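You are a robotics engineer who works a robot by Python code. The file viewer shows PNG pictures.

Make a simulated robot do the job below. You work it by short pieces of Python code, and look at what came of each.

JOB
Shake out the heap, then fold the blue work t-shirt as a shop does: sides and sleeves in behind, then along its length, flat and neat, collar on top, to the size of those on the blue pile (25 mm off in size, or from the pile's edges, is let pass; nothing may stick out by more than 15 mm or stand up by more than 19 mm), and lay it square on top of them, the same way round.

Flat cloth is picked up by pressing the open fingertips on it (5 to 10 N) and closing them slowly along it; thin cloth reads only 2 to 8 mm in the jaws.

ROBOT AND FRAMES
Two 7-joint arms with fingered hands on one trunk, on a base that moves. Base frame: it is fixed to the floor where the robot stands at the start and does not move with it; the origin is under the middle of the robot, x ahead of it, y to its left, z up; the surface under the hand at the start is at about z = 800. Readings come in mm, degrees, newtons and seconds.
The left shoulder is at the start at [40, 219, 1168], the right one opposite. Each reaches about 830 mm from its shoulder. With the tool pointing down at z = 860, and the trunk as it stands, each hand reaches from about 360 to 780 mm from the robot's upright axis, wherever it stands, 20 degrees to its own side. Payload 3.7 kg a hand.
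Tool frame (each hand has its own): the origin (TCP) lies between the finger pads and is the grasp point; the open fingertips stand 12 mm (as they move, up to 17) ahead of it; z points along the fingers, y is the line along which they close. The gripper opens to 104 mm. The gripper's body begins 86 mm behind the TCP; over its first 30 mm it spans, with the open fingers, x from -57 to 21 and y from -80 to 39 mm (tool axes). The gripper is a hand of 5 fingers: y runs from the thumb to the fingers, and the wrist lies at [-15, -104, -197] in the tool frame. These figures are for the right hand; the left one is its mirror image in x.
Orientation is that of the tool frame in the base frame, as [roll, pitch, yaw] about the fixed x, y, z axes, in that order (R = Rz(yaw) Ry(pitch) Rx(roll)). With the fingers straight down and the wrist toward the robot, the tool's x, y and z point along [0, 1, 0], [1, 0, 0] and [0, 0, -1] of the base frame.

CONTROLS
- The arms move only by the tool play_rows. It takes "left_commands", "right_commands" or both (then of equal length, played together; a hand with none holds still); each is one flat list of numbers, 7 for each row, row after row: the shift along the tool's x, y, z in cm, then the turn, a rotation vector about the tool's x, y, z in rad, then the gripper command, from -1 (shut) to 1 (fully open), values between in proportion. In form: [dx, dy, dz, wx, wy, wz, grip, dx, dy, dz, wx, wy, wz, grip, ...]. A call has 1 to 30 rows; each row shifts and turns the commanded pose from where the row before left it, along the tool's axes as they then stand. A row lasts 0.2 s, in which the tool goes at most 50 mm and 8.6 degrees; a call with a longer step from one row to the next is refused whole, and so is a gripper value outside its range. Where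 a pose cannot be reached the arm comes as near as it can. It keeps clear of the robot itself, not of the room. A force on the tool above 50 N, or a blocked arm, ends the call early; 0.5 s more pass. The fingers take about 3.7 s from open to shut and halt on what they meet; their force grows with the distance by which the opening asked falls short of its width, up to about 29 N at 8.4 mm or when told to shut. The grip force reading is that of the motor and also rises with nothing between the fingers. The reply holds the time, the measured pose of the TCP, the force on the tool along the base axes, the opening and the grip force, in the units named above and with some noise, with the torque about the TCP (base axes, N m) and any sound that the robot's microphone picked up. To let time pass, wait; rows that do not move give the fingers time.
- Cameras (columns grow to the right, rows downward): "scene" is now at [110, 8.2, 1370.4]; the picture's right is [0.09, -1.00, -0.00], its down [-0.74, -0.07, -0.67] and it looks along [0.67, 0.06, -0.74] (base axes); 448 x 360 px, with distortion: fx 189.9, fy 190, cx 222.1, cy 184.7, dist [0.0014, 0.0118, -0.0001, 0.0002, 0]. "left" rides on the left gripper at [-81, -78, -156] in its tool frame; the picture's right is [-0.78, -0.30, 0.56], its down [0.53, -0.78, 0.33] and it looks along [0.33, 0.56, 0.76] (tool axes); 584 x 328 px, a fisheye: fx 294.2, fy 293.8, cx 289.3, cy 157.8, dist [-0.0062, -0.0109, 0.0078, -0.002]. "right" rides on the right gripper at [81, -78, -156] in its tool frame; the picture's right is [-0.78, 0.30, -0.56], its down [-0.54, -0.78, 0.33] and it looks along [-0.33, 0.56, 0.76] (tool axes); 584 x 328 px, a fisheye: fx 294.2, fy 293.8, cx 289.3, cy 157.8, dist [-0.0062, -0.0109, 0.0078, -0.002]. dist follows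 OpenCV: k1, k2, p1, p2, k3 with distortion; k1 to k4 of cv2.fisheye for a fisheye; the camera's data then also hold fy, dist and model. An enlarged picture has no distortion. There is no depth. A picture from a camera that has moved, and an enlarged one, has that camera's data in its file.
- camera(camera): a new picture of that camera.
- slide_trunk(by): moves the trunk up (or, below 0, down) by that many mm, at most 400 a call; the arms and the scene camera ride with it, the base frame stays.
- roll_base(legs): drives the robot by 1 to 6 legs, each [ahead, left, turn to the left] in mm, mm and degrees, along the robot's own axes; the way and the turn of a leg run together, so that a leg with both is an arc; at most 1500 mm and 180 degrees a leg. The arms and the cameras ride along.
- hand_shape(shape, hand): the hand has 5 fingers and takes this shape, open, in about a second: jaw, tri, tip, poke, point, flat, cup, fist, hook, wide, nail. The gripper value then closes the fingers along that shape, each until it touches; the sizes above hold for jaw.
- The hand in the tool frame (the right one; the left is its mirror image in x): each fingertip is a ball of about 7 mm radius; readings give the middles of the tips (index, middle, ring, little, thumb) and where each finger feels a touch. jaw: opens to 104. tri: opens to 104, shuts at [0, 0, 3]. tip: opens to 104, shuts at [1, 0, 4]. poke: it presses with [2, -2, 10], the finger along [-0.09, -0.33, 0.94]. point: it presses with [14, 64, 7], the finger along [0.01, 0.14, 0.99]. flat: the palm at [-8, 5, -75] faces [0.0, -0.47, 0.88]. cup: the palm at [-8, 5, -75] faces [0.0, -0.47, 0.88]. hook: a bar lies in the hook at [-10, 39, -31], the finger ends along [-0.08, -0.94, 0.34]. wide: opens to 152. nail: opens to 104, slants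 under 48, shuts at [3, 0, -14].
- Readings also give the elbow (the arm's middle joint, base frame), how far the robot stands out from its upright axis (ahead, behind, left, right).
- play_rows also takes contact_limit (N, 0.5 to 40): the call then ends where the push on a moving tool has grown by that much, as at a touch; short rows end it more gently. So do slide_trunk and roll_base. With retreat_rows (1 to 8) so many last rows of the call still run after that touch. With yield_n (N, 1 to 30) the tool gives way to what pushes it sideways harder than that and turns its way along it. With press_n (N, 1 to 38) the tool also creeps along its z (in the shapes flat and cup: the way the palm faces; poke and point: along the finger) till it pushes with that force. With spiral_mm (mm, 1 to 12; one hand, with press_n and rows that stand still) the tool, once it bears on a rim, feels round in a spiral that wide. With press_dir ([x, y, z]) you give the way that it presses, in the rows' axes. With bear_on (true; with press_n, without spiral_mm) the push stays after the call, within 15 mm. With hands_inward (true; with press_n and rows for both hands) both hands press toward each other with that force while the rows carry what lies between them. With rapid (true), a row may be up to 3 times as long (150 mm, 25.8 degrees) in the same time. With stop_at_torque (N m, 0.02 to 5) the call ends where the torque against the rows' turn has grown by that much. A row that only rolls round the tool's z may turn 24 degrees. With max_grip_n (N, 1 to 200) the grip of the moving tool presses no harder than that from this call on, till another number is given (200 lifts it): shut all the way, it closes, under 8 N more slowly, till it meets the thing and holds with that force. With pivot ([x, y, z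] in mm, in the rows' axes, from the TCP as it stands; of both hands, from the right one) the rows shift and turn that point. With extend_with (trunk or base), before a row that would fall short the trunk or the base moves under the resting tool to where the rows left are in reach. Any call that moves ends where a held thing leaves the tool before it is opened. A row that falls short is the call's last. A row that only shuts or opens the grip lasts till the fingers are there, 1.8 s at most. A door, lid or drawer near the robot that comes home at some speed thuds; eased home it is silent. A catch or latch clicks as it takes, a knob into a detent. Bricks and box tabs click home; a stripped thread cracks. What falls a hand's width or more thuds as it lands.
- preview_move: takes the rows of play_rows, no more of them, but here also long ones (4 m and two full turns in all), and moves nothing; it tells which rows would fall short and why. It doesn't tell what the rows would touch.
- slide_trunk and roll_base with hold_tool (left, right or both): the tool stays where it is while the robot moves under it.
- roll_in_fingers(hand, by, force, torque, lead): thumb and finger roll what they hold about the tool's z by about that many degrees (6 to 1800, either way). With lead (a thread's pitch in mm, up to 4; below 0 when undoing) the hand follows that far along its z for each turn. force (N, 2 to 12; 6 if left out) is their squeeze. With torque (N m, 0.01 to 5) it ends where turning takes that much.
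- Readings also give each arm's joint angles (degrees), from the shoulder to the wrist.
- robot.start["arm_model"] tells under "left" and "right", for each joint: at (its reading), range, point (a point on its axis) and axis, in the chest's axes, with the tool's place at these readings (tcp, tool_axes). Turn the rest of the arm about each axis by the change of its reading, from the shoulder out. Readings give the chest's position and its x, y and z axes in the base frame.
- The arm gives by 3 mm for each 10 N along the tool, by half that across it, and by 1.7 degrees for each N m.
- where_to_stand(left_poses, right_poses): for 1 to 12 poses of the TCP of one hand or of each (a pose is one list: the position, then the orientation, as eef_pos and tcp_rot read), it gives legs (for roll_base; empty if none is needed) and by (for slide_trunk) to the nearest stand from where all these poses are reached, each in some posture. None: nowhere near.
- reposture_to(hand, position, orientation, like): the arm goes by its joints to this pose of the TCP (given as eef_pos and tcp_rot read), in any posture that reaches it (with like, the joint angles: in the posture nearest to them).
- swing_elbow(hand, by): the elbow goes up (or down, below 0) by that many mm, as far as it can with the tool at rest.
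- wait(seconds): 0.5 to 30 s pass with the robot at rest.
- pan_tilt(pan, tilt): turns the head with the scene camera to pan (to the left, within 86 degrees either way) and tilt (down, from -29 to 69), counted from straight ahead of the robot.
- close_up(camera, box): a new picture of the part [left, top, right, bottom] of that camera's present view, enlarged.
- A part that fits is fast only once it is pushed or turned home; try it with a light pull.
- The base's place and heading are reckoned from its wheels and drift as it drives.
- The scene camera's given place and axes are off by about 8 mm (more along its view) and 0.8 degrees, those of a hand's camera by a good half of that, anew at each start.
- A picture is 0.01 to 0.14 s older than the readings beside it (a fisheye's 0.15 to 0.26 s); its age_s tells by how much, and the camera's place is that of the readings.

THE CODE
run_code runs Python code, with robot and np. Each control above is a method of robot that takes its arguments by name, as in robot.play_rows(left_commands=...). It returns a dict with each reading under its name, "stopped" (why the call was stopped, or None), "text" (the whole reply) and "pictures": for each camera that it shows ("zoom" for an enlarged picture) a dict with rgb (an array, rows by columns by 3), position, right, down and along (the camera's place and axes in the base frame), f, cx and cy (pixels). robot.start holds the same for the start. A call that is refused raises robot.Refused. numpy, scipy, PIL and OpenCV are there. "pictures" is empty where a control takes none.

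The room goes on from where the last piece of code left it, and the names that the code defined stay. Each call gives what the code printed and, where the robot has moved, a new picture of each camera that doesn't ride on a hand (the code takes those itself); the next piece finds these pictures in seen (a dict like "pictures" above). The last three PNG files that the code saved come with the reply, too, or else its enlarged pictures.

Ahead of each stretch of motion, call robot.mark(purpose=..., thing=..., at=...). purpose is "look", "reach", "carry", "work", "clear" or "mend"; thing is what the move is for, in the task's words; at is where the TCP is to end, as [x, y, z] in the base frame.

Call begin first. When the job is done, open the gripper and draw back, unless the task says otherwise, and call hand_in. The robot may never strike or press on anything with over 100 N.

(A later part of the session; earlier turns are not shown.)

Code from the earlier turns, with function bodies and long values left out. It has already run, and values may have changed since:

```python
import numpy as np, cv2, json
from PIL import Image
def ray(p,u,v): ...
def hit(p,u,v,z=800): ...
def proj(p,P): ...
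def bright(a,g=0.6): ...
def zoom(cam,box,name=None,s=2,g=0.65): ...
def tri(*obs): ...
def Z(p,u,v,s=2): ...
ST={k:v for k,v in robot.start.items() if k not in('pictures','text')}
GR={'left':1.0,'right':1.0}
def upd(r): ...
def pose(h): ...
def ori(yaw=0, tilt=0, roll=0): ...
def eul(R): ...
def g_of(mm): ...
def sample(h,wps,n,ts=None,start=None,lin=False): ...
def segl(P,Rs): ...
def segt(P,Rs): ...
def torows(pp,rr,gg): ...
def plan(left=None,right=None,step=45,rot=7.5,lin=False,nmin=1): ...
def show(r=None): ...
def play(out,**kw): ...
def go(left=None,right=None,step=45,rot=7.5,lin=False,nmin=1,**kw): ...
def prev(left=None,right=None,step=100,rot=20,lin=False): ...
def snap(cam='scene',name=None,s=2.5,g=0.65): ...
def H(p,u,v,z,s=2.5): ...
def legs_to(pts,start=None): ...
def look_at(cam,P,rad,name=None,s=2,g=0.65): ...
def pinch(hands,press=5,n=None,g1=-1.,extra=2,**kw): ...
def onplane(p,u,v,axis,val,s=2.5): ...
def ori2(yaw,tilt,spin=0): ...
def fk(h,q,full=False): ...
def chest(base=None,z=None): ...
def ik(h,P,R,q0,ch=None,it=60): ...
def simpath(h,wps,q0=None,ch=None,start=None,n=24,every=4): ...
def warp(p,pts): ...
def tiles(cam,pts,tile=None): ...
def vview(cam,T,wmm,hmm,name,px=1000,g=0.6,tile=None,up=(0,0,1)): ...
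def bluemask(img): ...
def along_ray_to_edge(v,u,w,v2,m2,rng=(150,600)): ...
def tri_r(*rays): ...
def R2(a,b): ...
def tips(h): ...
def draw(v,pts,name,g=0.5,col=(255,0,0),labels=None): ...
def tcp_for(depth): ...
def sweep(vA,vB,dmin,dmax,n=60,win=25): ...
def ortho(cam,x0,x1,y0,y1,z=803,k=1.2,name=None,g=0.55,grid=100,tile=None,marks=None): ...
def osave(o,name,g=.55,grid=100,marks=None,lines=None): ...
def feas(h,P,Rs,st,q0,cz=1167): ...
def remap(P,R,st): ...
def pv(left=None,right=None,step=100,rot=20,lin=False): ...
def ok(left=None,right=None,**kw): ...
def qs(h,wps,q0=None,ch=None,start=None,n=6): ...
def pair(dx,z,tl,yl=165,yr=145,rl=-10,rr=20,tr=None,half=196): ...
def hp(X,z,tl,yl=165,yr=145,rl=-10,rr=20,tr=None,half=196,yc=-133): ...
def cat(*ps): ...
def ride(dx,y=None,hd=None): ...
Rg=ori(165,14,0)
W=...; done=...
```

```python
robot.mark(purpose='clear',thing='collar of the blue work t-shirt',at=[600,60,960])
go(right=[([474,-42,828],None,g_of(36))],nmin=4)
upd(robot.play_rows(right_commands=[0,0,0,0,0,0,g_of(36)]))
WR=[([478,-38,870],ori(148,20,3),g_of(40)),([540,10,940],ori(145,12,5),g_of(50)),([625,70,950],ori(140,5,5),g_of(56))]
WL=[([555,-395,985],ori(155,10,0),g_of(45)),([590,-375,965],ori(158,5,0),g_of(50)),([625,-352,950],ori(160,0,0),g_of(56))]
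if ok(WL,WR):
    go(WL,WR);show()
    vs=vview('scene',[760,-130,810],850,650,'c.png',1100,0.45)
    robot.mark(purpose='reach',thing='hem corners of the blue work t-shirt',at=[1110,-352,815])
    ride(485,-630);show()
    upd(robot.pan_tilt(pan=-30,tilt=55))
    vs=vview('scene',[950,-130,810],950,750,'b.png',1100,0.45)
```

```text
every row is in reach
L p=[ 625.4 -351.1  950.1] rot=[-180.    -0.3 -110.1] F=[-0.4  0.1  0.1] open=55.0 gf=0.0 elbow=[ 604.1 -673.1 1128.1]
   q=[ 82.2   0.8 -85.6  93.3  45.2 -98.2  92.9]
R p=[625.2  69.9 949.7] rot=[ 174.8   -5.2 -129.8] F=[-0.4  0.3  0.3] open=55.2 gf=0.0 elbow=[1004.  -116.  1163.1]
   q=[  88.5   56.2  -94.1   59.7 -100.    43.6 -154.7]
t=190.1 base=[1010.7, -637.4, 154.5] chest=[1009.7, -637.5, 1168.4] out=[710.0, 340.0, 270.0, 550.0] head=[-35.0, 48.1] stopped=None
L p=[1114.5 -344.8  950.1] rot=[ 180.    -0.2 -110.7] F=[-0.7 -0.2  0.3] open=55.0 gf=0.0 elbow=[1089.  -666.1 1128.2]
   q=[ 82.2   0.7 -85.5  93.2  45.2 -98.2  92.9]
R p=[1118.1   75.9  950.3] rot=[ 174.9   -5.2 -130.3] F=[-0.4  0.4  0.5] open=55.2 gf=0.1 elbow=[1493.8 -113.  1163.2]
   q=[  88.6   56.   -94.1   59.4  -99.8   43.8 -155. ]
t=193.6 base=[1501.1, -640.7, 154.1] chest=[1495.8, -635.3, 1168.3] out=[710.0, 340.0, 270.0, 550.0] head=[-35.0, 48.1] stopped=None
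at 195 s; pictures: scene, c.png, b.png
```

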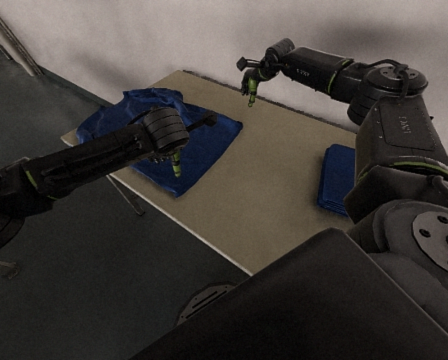

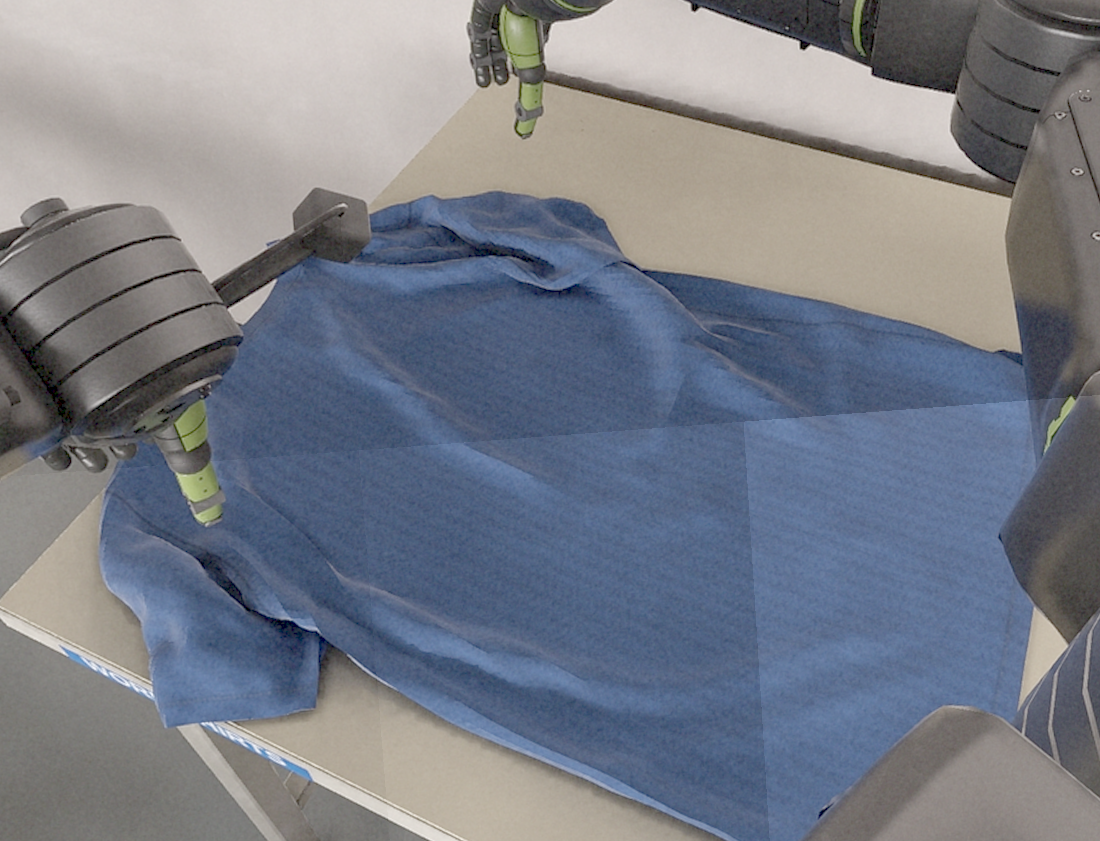

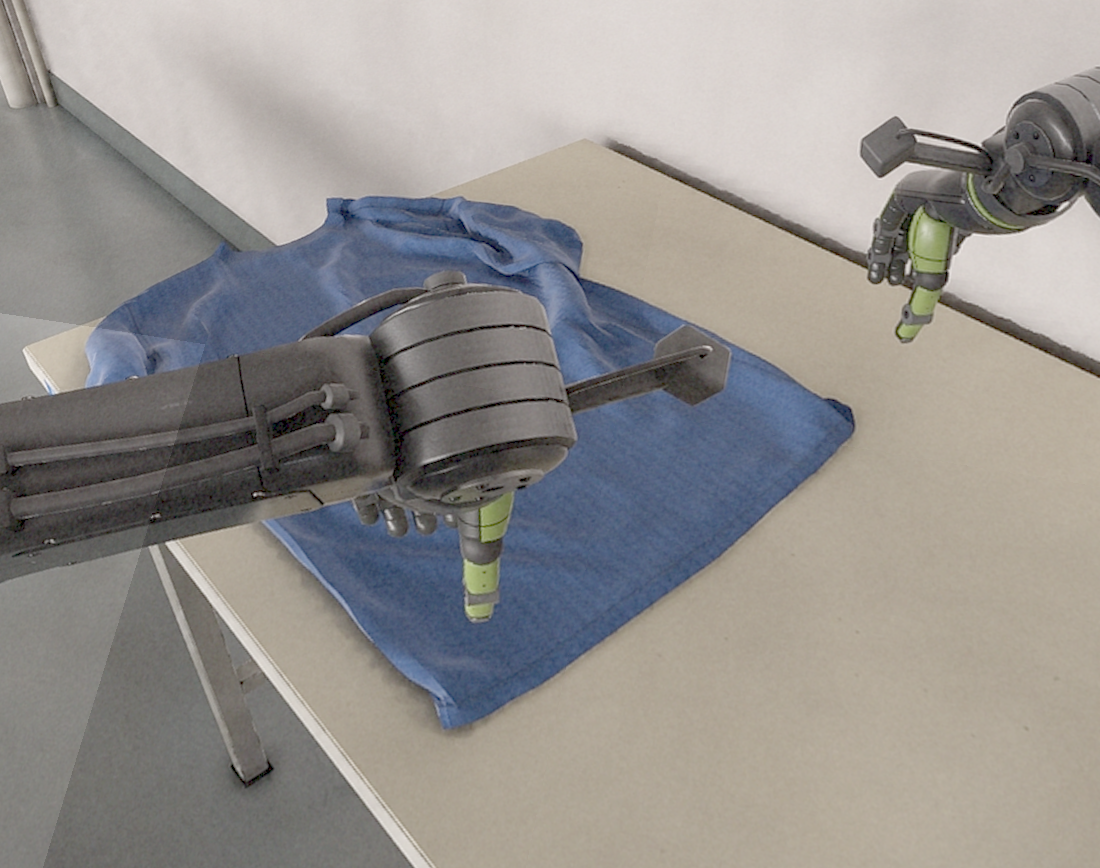

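```python
oa=ortho('scene',1000,1200,-450,-250,z=801,k=2.5);ob=ortho('left',1000,1200,-450,-250,z=801,k=2.5)
oc=ortho('scene',1000,1200,-30,170,z=801,k=2.5);od=ortho('right',1000,1200,-30,170,z=801,k=2.5)
def mosaic(os_,name,cols=2,g=.5,grid=50,marks=None,lines=None):
    ims=[]
    for o in os_: osave(o,'tmp_.jpg',g,grid,marks,lines);ims.append(np.array(Image.open('tmp_.jpg')))
    rows=[np.hstack(ims[i:i+cols]) for i in range(0,len(ims),cols)]
    Image.fromarray(np.vstack(rows)).save(name)
mosaic([oc,od,oa,ob],'a.png')
PL=np.mean(tips('left')[[0,1,4]],0);PR=np.mean(tips('right')[[0,1,4]],0)
V4=[vview('left',PL,130,130,None,500),vview('right',PR,130,130,None,500),vview('scene',PL,130,130,None,500),vview('scene',PR,130,130,None,500)]
ims=[]
for v,h in zip(V4,('left','right','left','right')):
    draw(v,tips(h),'tmp_.jpg');ims.append(np.array(Image.open('tmp_.jpg')));print(proj(v,tips(h)).round().tolist())
Image.fromarray(np.vstack([np.hstack(ims[:2]),np.hstack(ims[2:])])).save('b.png')
```

```text
[[327.0, 217.0], [287.0, 183.0], [241.0, 140.0], [209.0, 80.0], [115.0, 369.0]]
[[178.0, 201.0], [233.0, 176.0], [285.0, 146.0], [326.0, 95.0], [355.0, 396.0]]
[[258.0, 188.0], [198.0, 191.0], [131.0, 190.0], [71.0, 160.0], [299.0, 382.0]]
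[[189.0, 209.0], [250.0, 198.0], [310.0, 178.0], [360.0, 132.0], [315.0, 349.0]]
at 195 s; pictures: a.png, b.png
```

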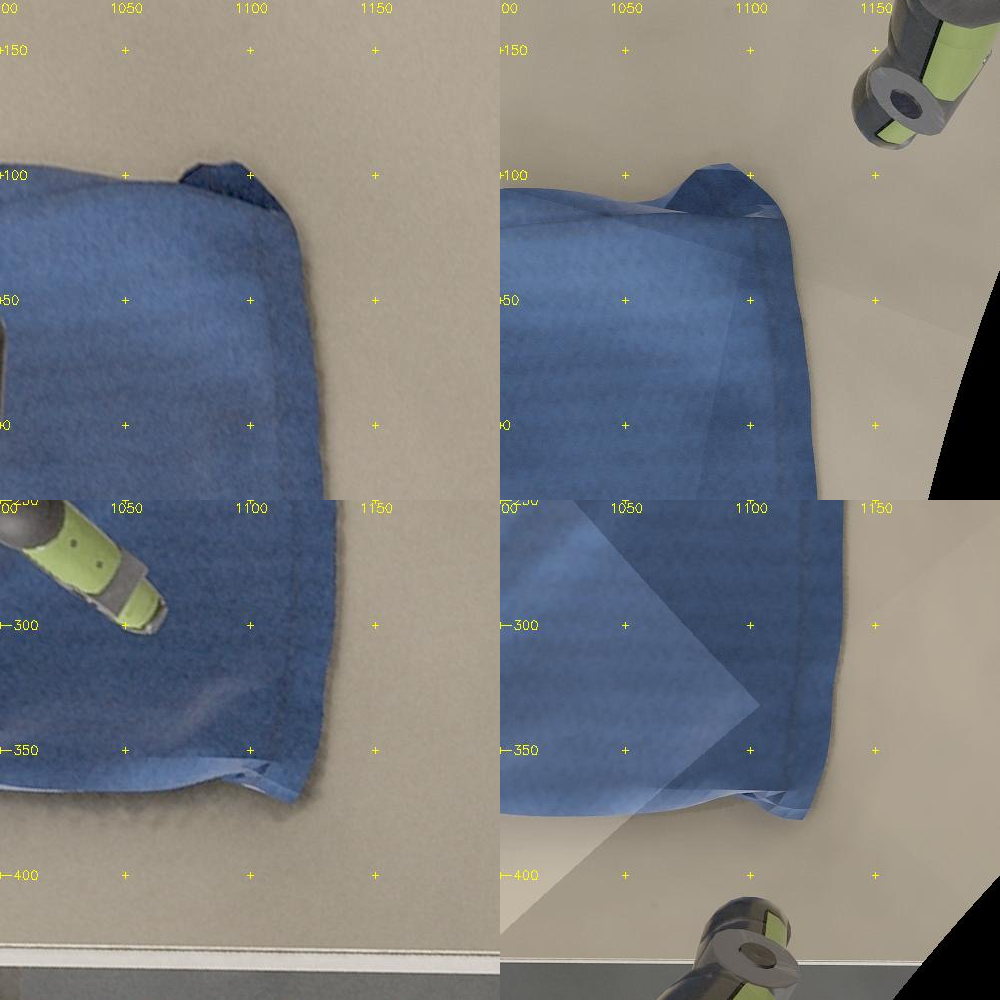

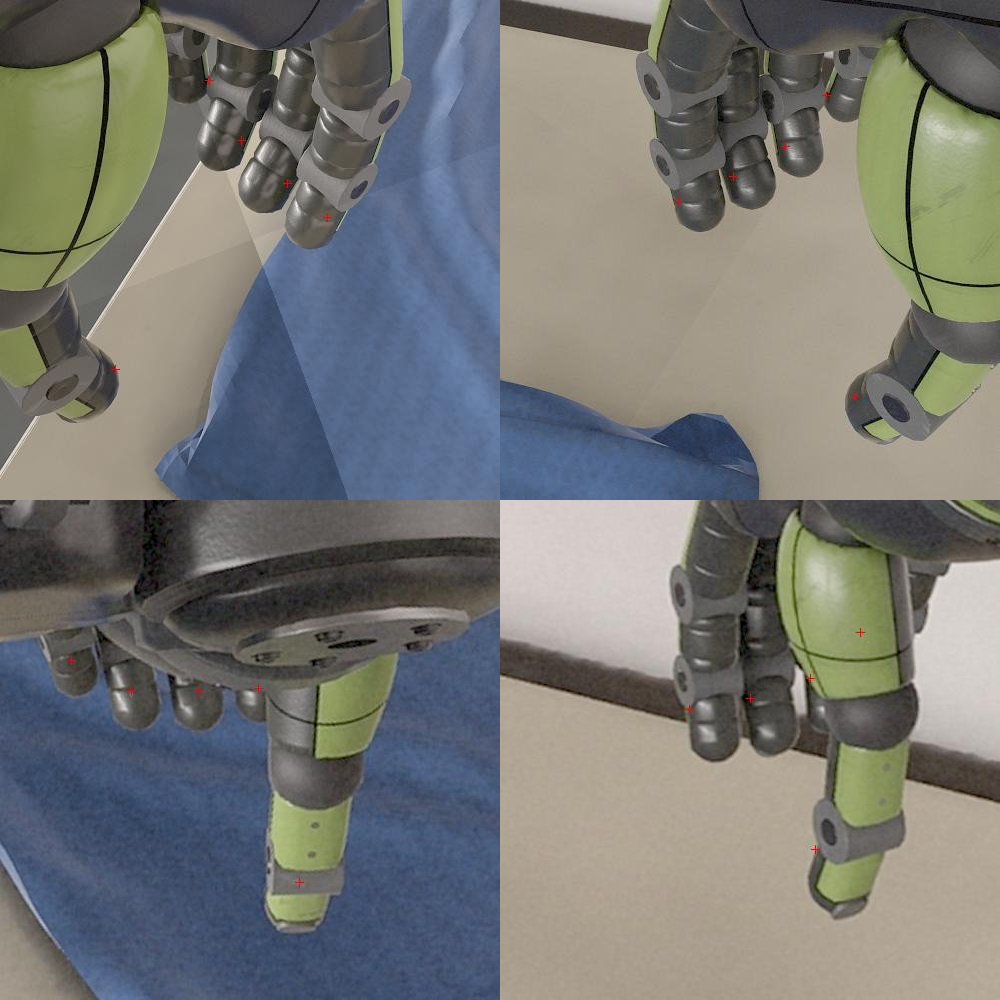

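```python
for yaw in(155,150,145,140,135):
    WR=[([1106,48,860],ori(yaw,1,1),g_of(56)),([1106,48,814],ori(yaw,0,0),g_of(56))]
    a,t=pv(right=WR,step=20,rot=7);print(yaw,t,qs('right',WR)[-1])
    if a:break
WL=[([1114,-346,860],ori(162,0,0),g_of(56)),([1114,-346,814],ori(162,0,0),g_of(56))]
print(pv(WL,WR))
```

```text
155 right hand would fall short: row 5, 6, 8 (row 5: joint 7 at its end (1 is at the shoulder); short by 14.0 mm and 3.0 degrees [79, 47, -105, 49, -88, 30, -172] e6 elb[1452, -127, 1119]
150 every row is in reach [76, 45, -98, 46, -90, 33, -172] e1 elb[1445, -132, 1108]
(True, 'every row is in reach')
at 195 s; pictures: scene
```

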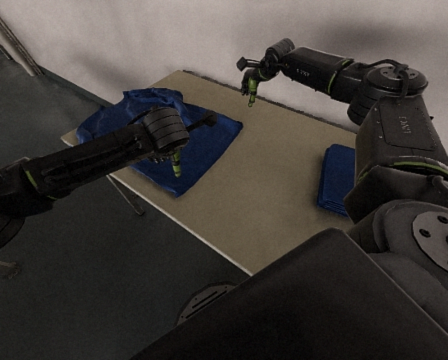

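```python
def still(hands,n,g=None,**kw):
    a={h+'_commands':[float(x) for _ in range(n) for x in(0,0,0,0,0,0,GR[h] if g is None else g)] for h in hands}
    r=upd(robot.play_rows(**a,**kw))
    if g is not None:
        for h in hands: GR[h]=g
    if r['stopped']: print('STOPPED',r['stopped'])
    return r
def presspinch(hands,press=5,pre=4,n=None):
    g0=max(GR[h] for h in hands);n=n or int(np.ceil((g0+1)/2*16))
    a={h+'_commands':[float(x) for g in [GR[h]]*pre+list(np.linspace(GR[h],-1,n+1)[1:])+[-1] for x in(0,0,0,0,0,0,g)] for h in hands}
    r=upd(robot.play_rows(**a,press_n=press))
    for h in hands: GR[h]=-1.
    if r['stopped']: print('STOPPED',r['stopped'])
    return r
def hands2(name='a.png',w=150,h=130,px=650,dz=0,g=.45):
    ims=[vview(c,pose(c)[0]+[0,0,dz],w,h,None,px)['rgb'] for c in('left','right')]
    Image.fromarray(bright(np.hstack(ims),g)).save(name)
WR=[([1106,49,860],ori(146,1,1),g_of(56)),([1106,49,816],ori(146,0,0),g_of(56))]
WL=[([1114,-346,860],ori(162,0,0),g_of(56)),([1114,-346,816],ori(162,0,0),g_of(56))]
go(WL,WR,step=35)
presspinch(['left','right'],5);show()
hands2()
```

```text
L p=[1113.1 -345.   811.4] rot=[ 179.8    0.2 -108. ] F=[-1.2 -1.1  7.7] open=10.2 gf=29.4 elbow=[1110.  -667.2 1055. ]
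   q=[ 69.2  -0.7 -96.2  84.4  32.6 -87.1  99.2]
R p=[1105.7   49.9  816.5] rot=[ 179.7    0.1 -124.3] F=[-0.7  0.1  5.9] open=7.9 gf=28.8 elbow=[1446.1 -133.9 1108. ]
   q=[  75.3   45.5  -95.3   47.   -97.3   34.9 -163.7]
t=201.3 base=[1501.2, -640.7, 154.1] chest=[1496.8, -636.5, 1169.2] out=[700.0, 340.0, 270.0, 510.0] head=[-30.1, 55.0] stopped=None
at 206 s; pictures: scene, a.png
```

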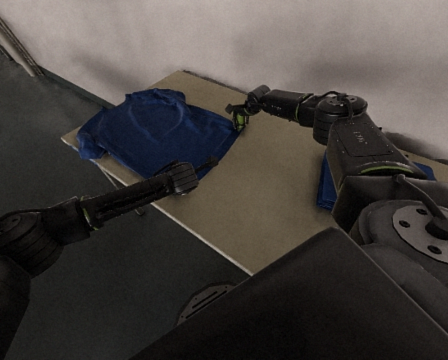

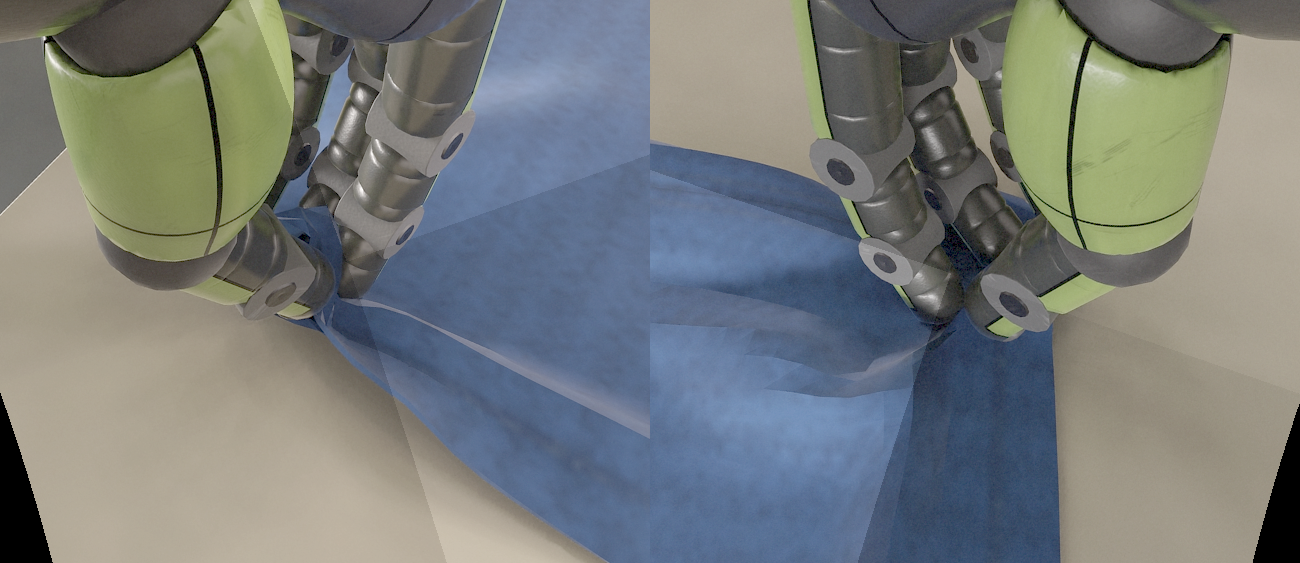

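```python
robot.mark(purpose='work',thing='blue work t-shirt: draw it straight and further onto the table',at=[1250,-348,825])
go([([1122,-347,850],ori(162,0,0))],[([1114,52,852],ori(146,0,0))],step=15);show()
hands2(w=220,h=190,dz=-20)
vs=vview('scene',[1080,-140,820],650,420,'b.png',1100,0.45)
```

```text
L p=[1121.9 -348.1  846.7] rot=[-179.8    0.1 -108.1] F=[-0.9  0.5 -0.1] open=5.8 gf=29.0 elbow=[1104.  -668.1 1068. ]
   q=[ 71.6  -0.1 -93.1  89.4  35.  -92.4  98.8]
R p=[1113.9   51.8  848.3] rot=[-179.6   -0.1 -123.7] F=[-0.2  0.1  0.4] open=2.4 gf=28.4 elbow=[1463.1 -124.1 1125. ]
   q=[  78.9   49.5  -95.1   52.6  -97.8   39.  -163.2]
t=207.1 base=[1501.1, -640.7, 154.1] chest=[1495.5, -635.3, 1168.8] out=[700.0, 340.0, 270.0, 520.0] head=[-30.1, 55.0] stopped=None
at 208 s; pictures: scene, a.png, b.png
```

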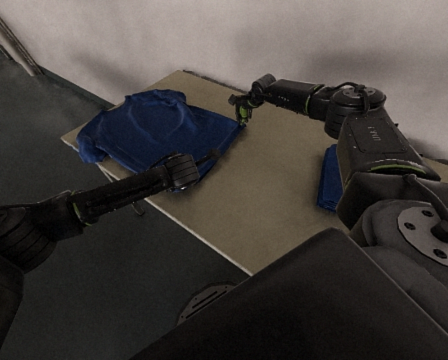

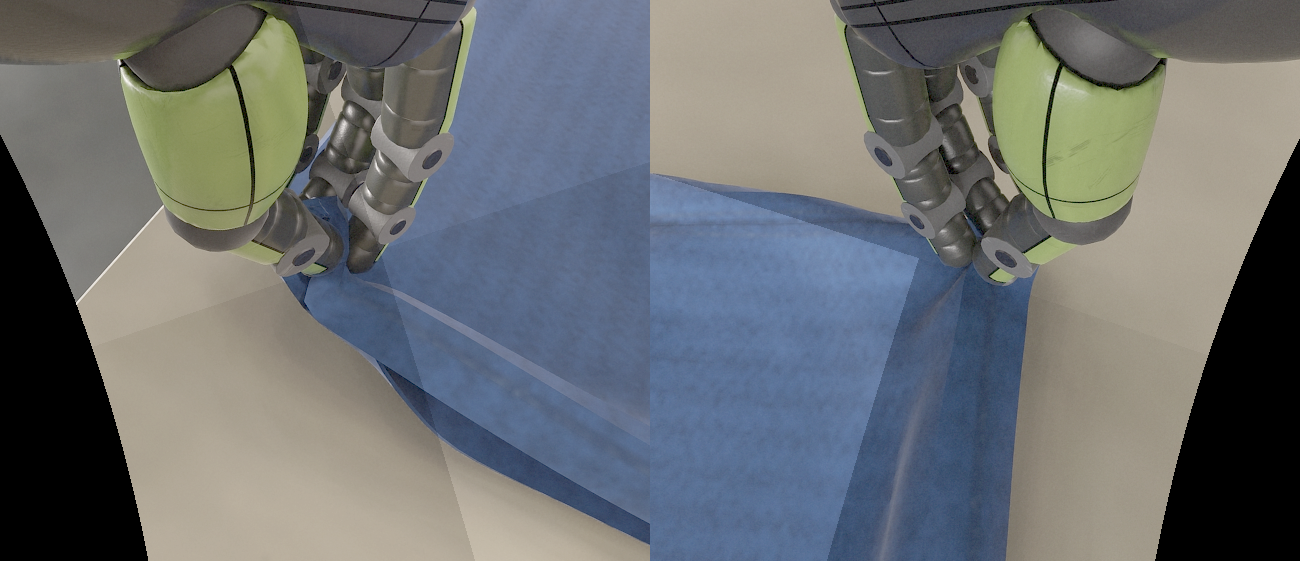

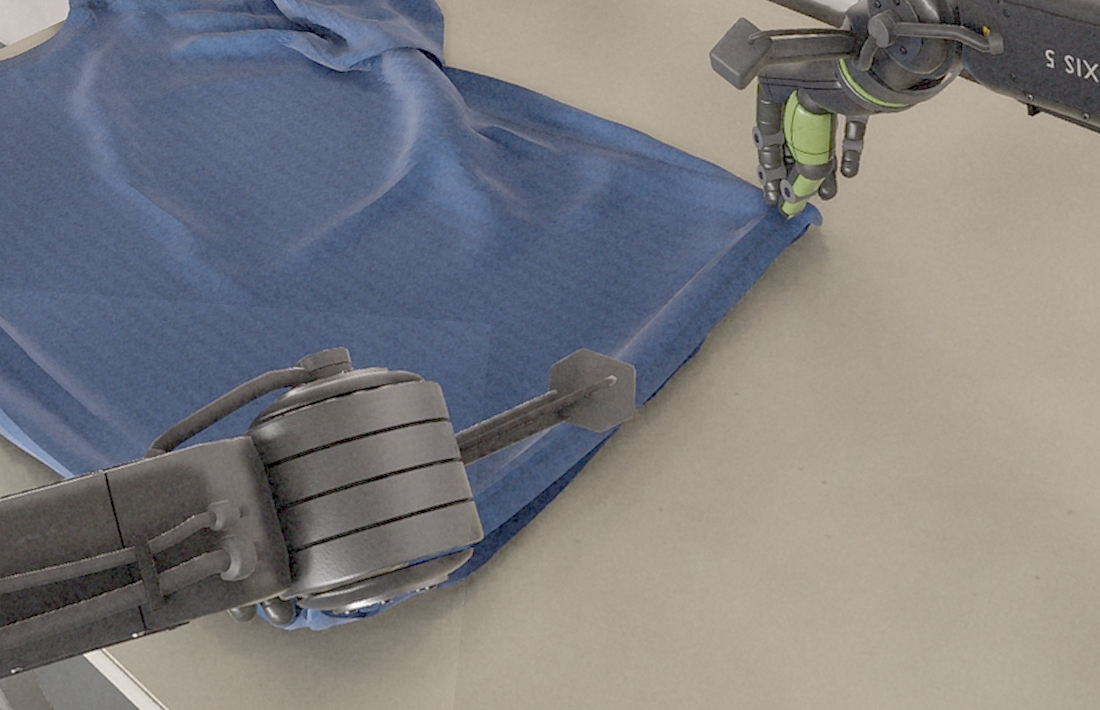

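```python
ride(130,-641);show()
vs=vview('scene',[950,-140,810],950,650,'b.png',1200,0.45)
hands2(w=220,h=190,dz=-20)
```

```text
L p=[1252.1 -347.7  847.2] rot=[-179.9   -0.3 -108. ] F=[-0.8  0.7  0.1] open=3.1 gf=29.0 elbow=[1234.9 -667.2 1069. ]
   q=[ 71.7  -0.5 -93.1  88.9  35.2 -92.6  98.6]
R p=[1244.1   51.1  849.2] rot=[-179.7   -0.1 -123.7] F=[-0.6  0.5  0.2] open=2.2 gf=29.2 elbow=[1593.1 -124.9 1125. ]
   q=[  79.    49.5  -95.1   52.8  -97.9   39.1 -163.1]
t=209.8 base=[1630.4, -640.7, 154.1] chest=[1625.9, -635.5, 1168.9] out=[700.0, 340.0, 270.0, 520.0] head=[-30.1, 55.0] stopped=None
at 210 s; pictures: scene, b.png, a.png
```

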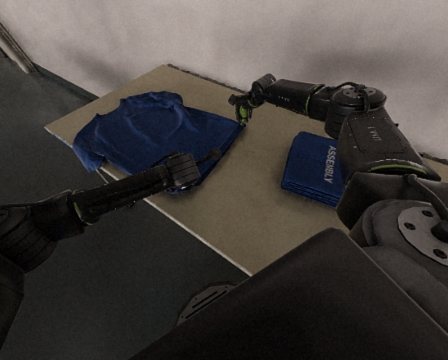

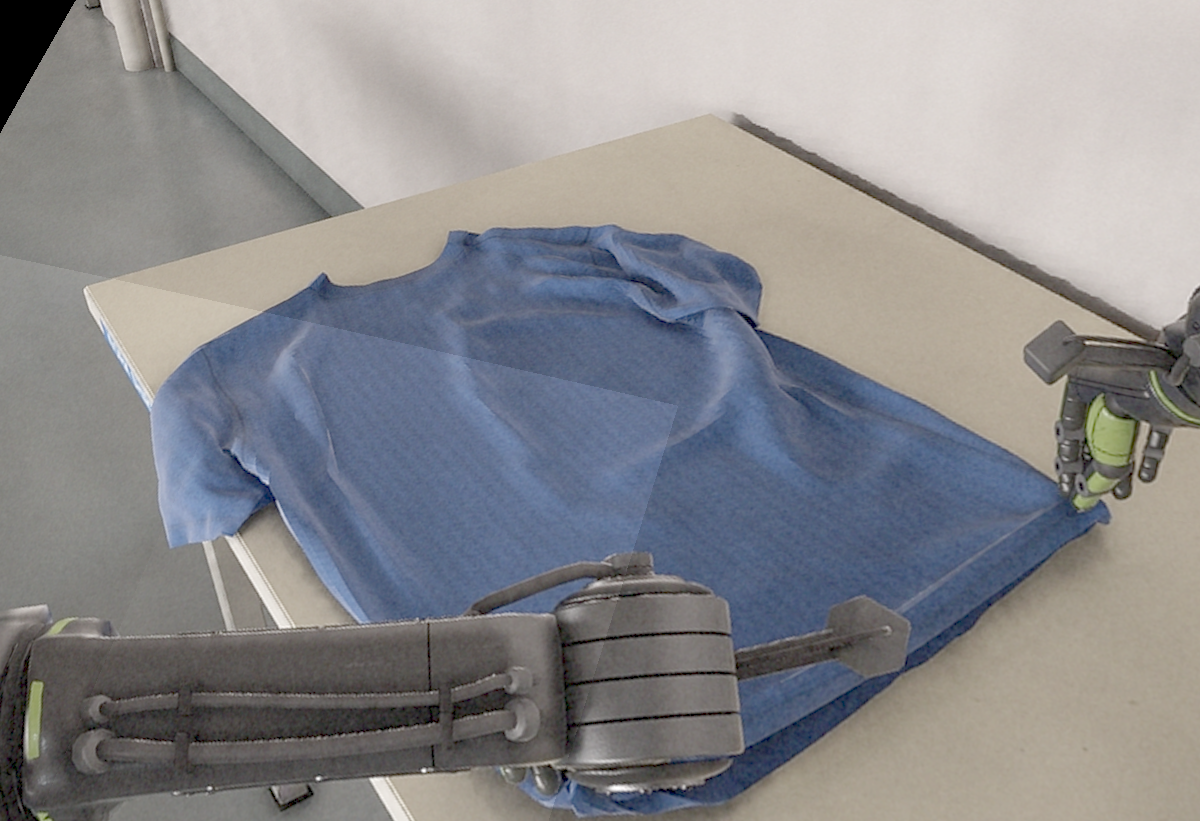

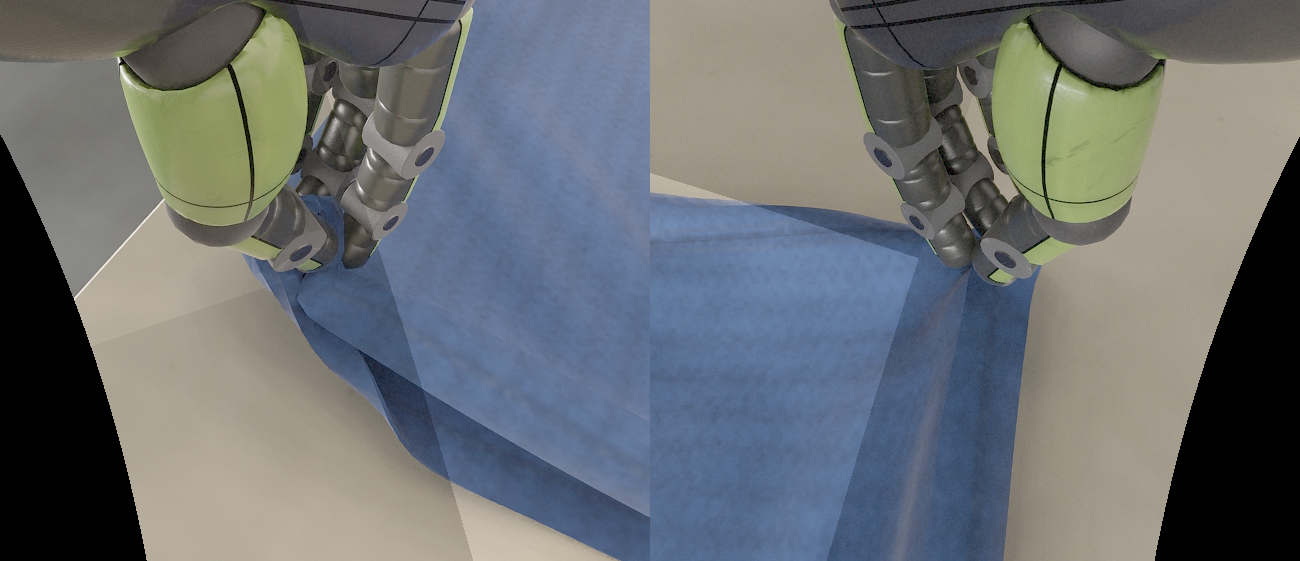

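```python
go([([1254,-349,820],None)],[([1246,52,822],None)],step=12)
robot.mark(purpose='clear',thing='hem of the blue work t-shirt',at=[1250,-350,980])
go([([1254,-349,826],None,g_of(45))],[([1246,52,828],None,g_of(45))],nmin=7)
x0,y0,h0=ST['robot x, y, heading'];st=(x0,y0,h0)
def rel(a,l,z,yaw=0,tl=0,rl=0):
    x,y,h=ST['robot x, y, heading'];c,s=np.cos(np.radians(h)),np.sin(np.radians(h))
    return np.array([x+c*a-s*l,y+s*a+c*l,z]),ori(h+yaw,tl,rl)
WL=[([1254,-349,880],None,g_of(50)),(*rel(520,60,990,0),g_of(56)),(*rel(500,330,1020,-10),g_of(56))]
WR=[([1246,52,880],None,g_of(50)),(*rel(580,-440,990,-10),g_of(56)),(*rel(500,-370,1020,0),g_of(56))]
print(qs('left',WL),qs('right',WR),sep='\n')
if ok(WL,WR):
    go(WL,WR);show()
    vs=vview('scene',[1600,0,830],500,400,'b.png',900,0.45)
```

```text
['[74, 0, -90, 91, 38, -96, 97] e0 elb[1231, -663, 1082]', '[84, 29, -80, 106, 51, -89, 74] e0 elb[1179, -814, 1145]', '[82, 73, -72, 109, 75, -67, 28] e0 elb[1266, -1036, 1162]']
['[82, 51, -95, 54, -98, 43, -163] e0 elb[1598, -120, 1137]', '[96, 66, -95, 83, -107, 59, -148] e0 elb[1680, -105, 1182]', '[100, 76, -93, 108, -106, 65, -144] e0 elb[1734, -109, 1185]']
every row is in reach
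L p=[1037.8 -720.6 1019.8] rot=[ 179.8   -0.2 -125.9] F=[-0.7  0.3  0.2] open=54.4 gf=0.0 elbow=[ 1267.1 -1040.1  1158.9]
   q=[ 81.6  73.4 -70.6 110.1  74.5 -68.1  28.1]
R p=[1343.3  -90.9 1020.9] rot=[ 179.8    0.1 -116.1] F=[-0.4  0.5  0.7] open=54.7 gf=0.0 elbow=[1737.  -111.9 1185.9]
   q=[ 101.2   76.4  -93.4  108.7 -106.3   65.2 -143.8]
t=218.9 base=[1630.3, -640.7, 154.1] chest=[1625.4, -638.6, 1167.9] out=[560.0, 340.0, 590.0, 590.0] head=[-30.1, 55.0] stopped=None
at 219 s; pictures: scene, b.png
```

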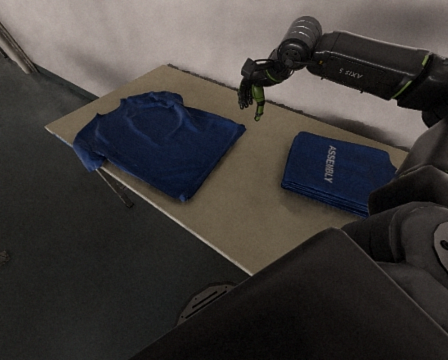

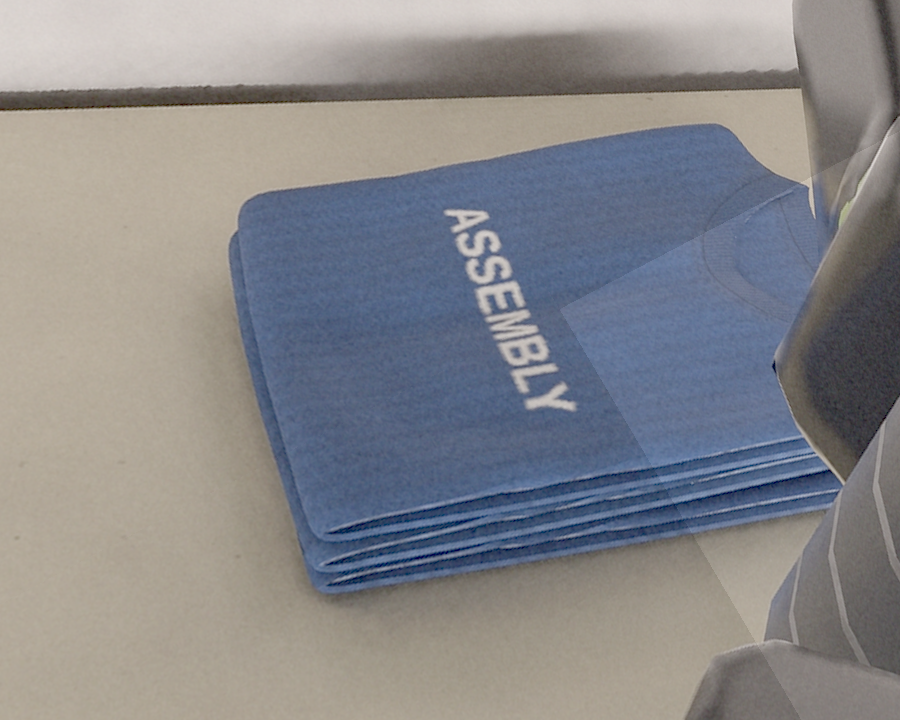

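```python
op=ortho('scene',1420,1900,-200,260,z=846,k=1.8,name='c.png',grid=50,g=.45)
robot.mark(purpose='reach',thing='far sleeve of the blue work t-shirt',at=[760,60,830])
upd(robot.roll_base(legs=legs_to([(950,-605,90)])));show()
upd(robot.pan_tilt(pan=0,tilt=55))
o=ortho('scene',480,1400,-560,330,z=803,k=1.3,name='a.png',g=.45)
```

```text
L p=[ 611.8 -111.4 1019.3] rot=[179.9   0.1 169.4] F=[-0.3  0.3  0.5] open=54.4 gf=0.0 elbow=[ 420.9 -455.  1159. ]
   q=[ 81.5  73.4 -70.6 109.9  74.9 -68.1  28. ]
R p=[1311.7 -118.1 1020.4] rot=[179.8   0.1 179.2] F=[0.2 0.6 0.7] open=54.7 gf=0.0 elbow=[1462.  -482.9 1186.2]
   q=[ 101.2   76.4  -93.4  108.7 -106.3   65.2 -143.8]
t=223.4 base=[936.5, -608.3, 89.2] chest=[937.3, -607.5, 1167.8] out=[560.0, 340.0, 590.0, 590.0] head=[-30.1, 55.0] stopped=None
at 225 s; pictures: scene, c.png, a.png
```

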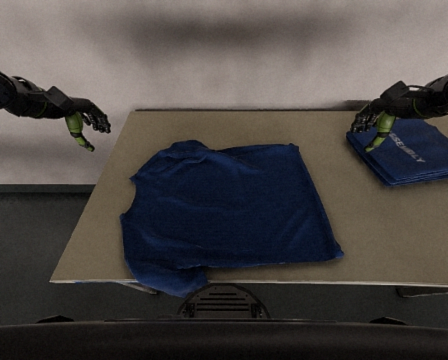

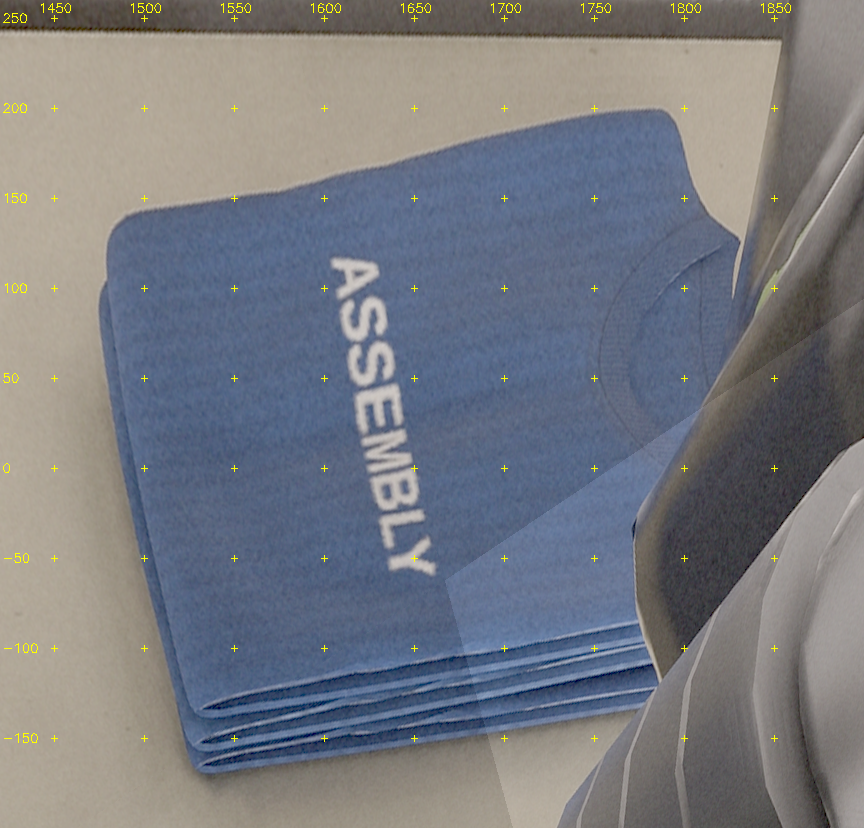

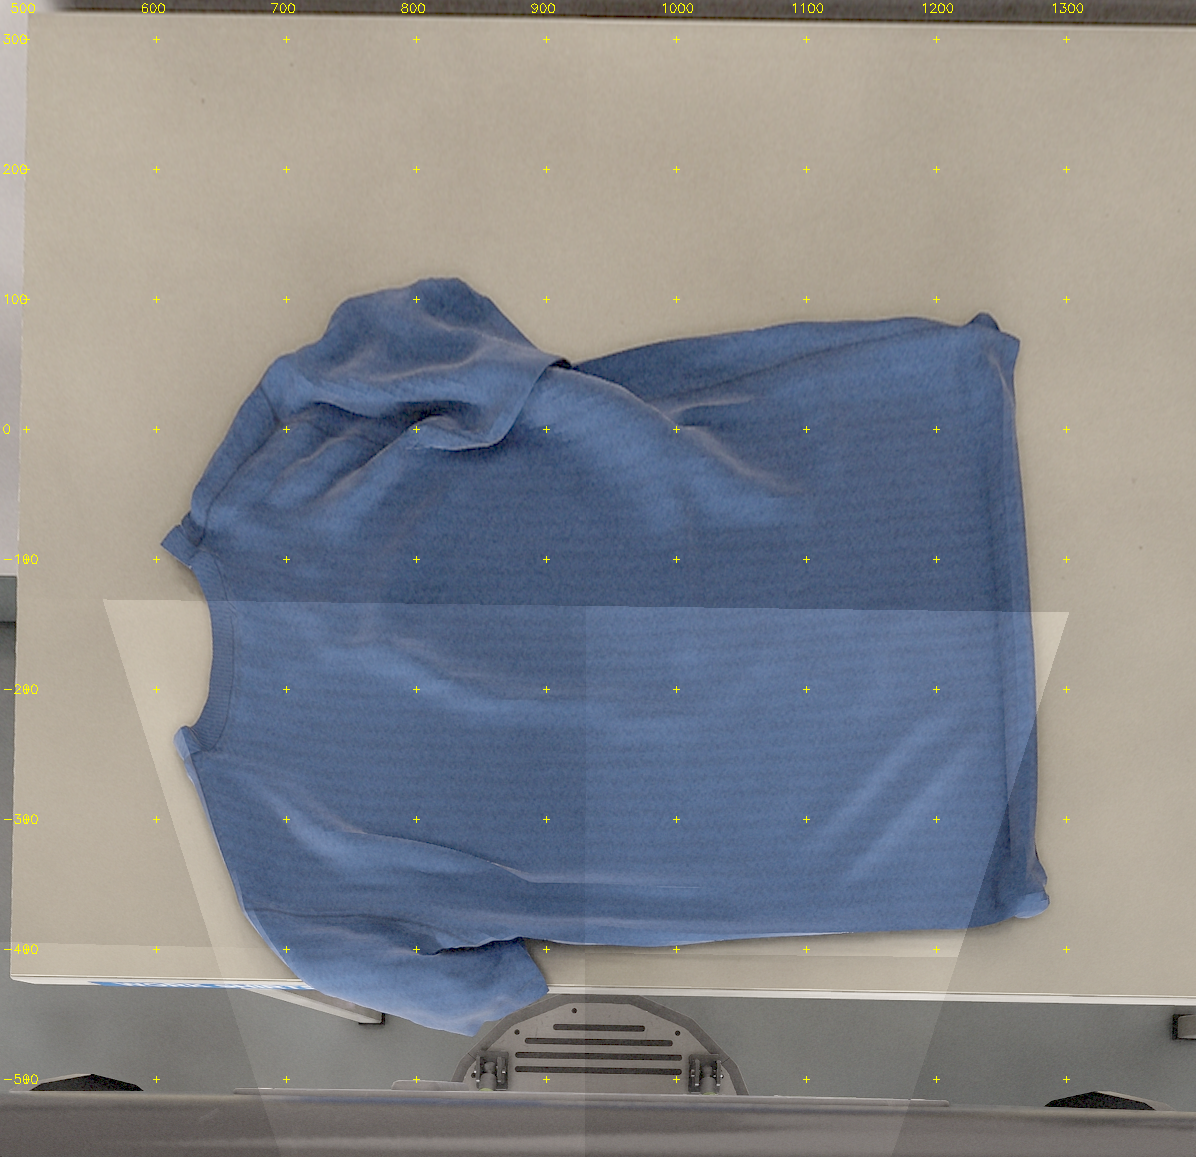

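```python
v1=vview('scene',[830,30,815],400,260,'a.png',1200,0.45,tile=60)
v2=vview('left',[830,30,815],400,300,'b.png',1100,0.45)
v3=vview('scene',[800,-380,815],400,260,'c.png',1100,0.45,tile=80)
```

```text
at 225 s; pictures: a.png, b.png, c.png
```

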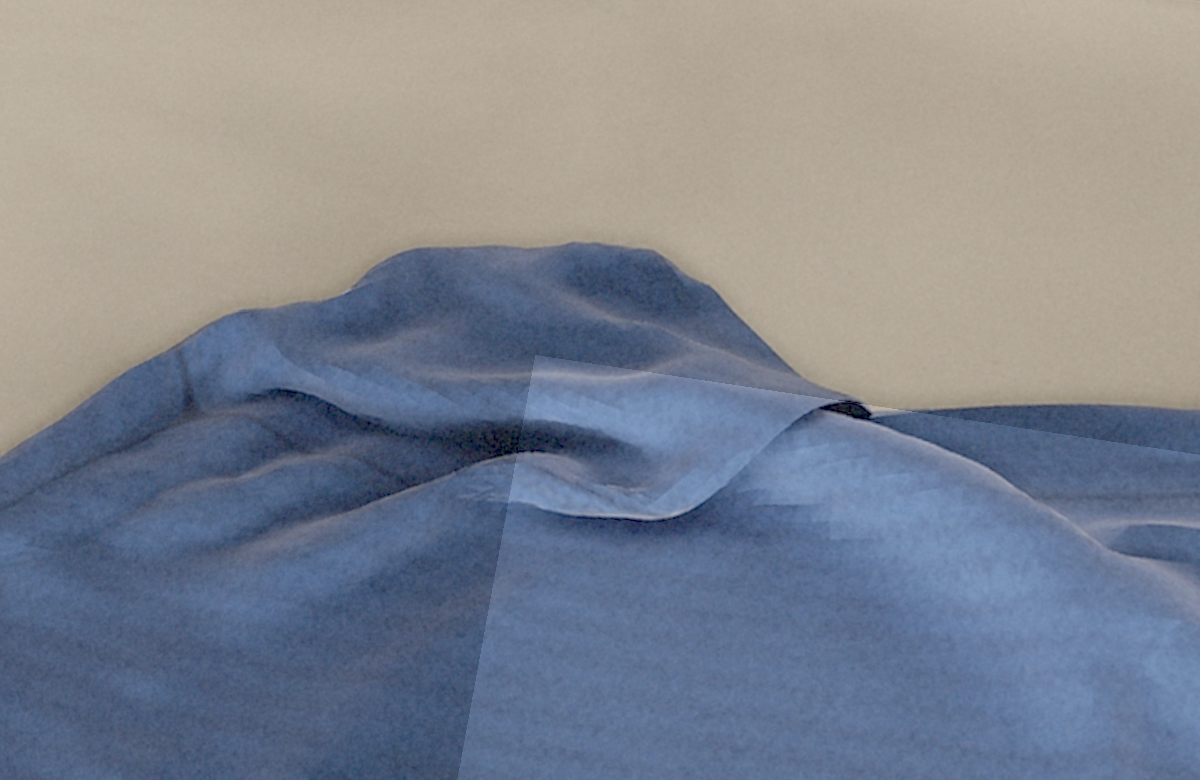

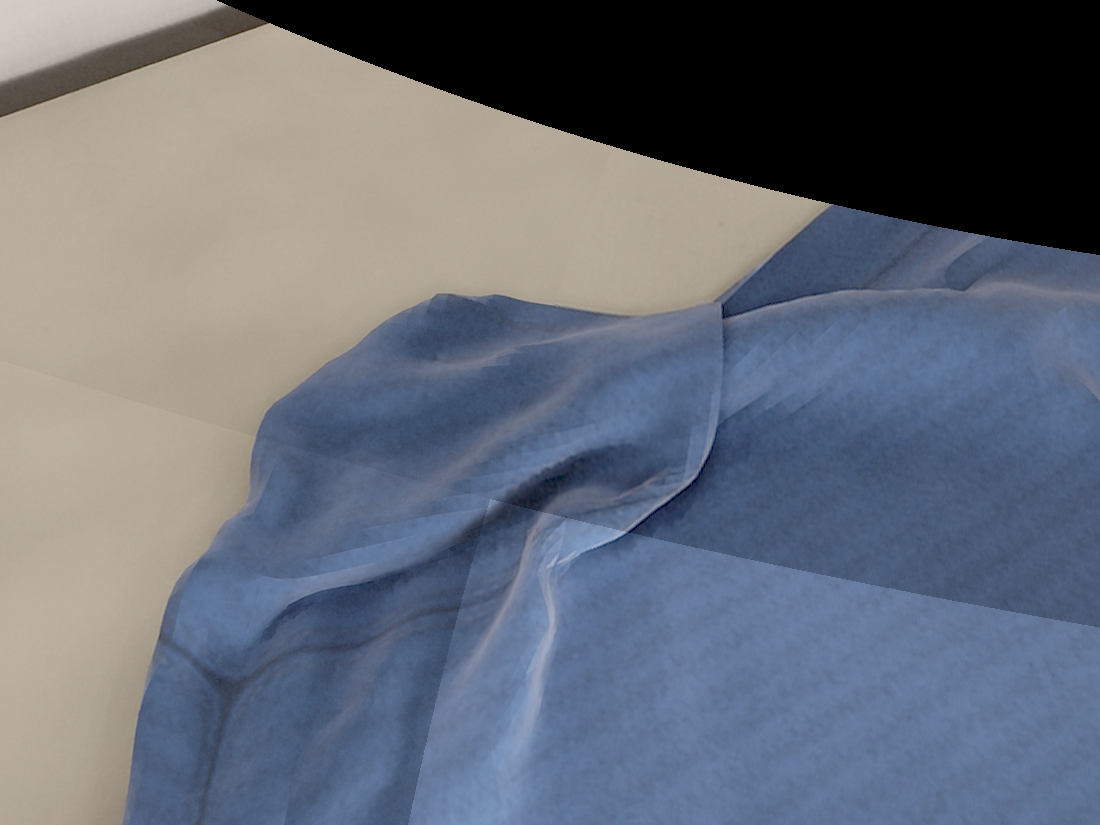

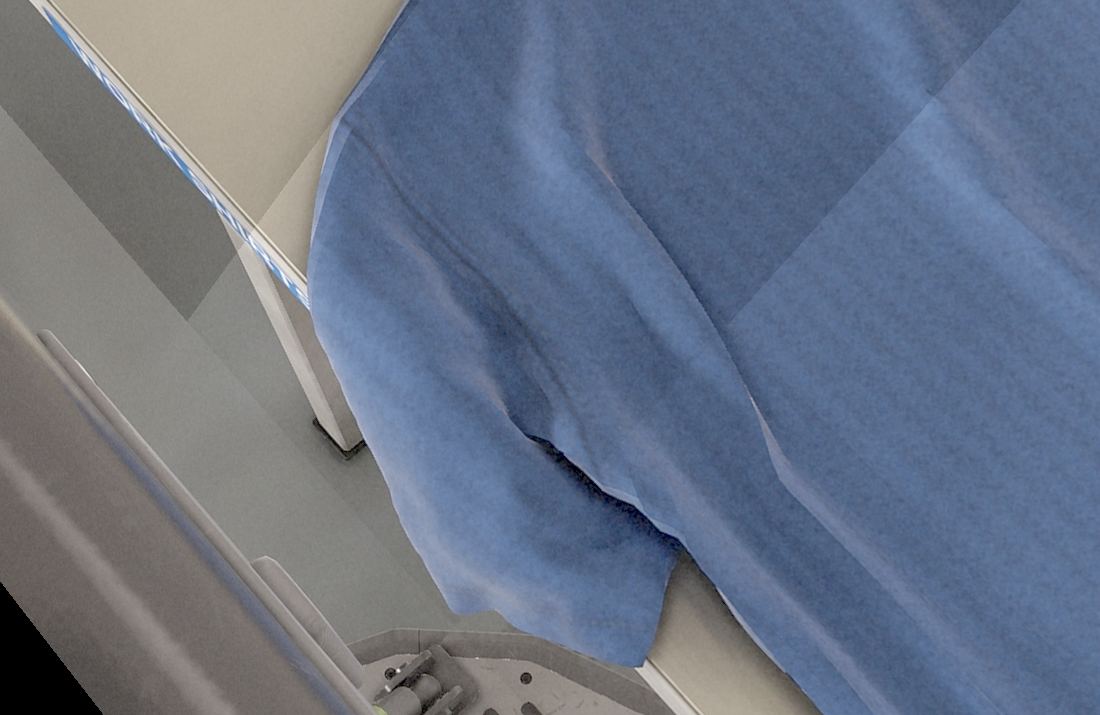

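```python
upd(robot.slide_trunk(by=-90))
WL=[([760,-20,925],ori(65,3,0),g_of(56)),([850,55,885],ori(55,3,0),g_of(56))]
WR=[([1280,-30,925],ori(92,0,0),g_of(56)),([1235,45,885],ori(92,0,0),g_of(56))]
print(qs('left',WL),qs('right',WR),sep='\n')
if ok(WL,WR):
    go(WL,WR);show()
    vl=vview('left',[865,50,815],260,220,'a.png',1000,0.45)
    vs=vview('scene',[880,40,815],260,200,'b.png',900,0.45)
    orr=ortho('right',1130,1300,-30,130,z=803,k=4,name='c.png',g=.45,grid=50)
```

```text
['[82, 46, -72, 92, 71, -65, 22] e0 elb[508, -333, 1055]', '[81, 24, -73, 63, 75, -58, 3] e0 elb[611, -273, 1041]']
['[97, 59, -93, 89, -104, 61, -149] e0 elb[1422, -400, 1102]', '[92, 43, -94, 69, -105, 55, -151] e0 elb[1362, -332, 1088]']
every row is in reach
L p=[849.2  56.1 883.5] rot=[177.1  -0.1 145.1] F=[0.2 0.7 0.2] open=54.5 gf=0.0 elbow=[ 605.  -271.9 1040. ]
   q=[ 81.8  25.1 -74.   64.9  75.  -58.1   4.3]
R p=[1235.    46.8  882.6] rot=[-179.8   -0.2 -178. ] F=[0.  0.5 0.8] open=54.7 gf=0.1 elbow=[1363.9 -330.9 1090. ]
   q=[  93.4   43.6  -94.8   70.6 -104.2   55.2 -150.2]
t=229.2 base=[936.5, -608.2, 89.2] chest=[938.2, -606.0, 1076.6] out=[740.0, 390.0, 410.0, 490.0] head=[-0.1, 55.0] stopped=None
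at 229 s; pictures: scene, a.png, b.png, c.png
```

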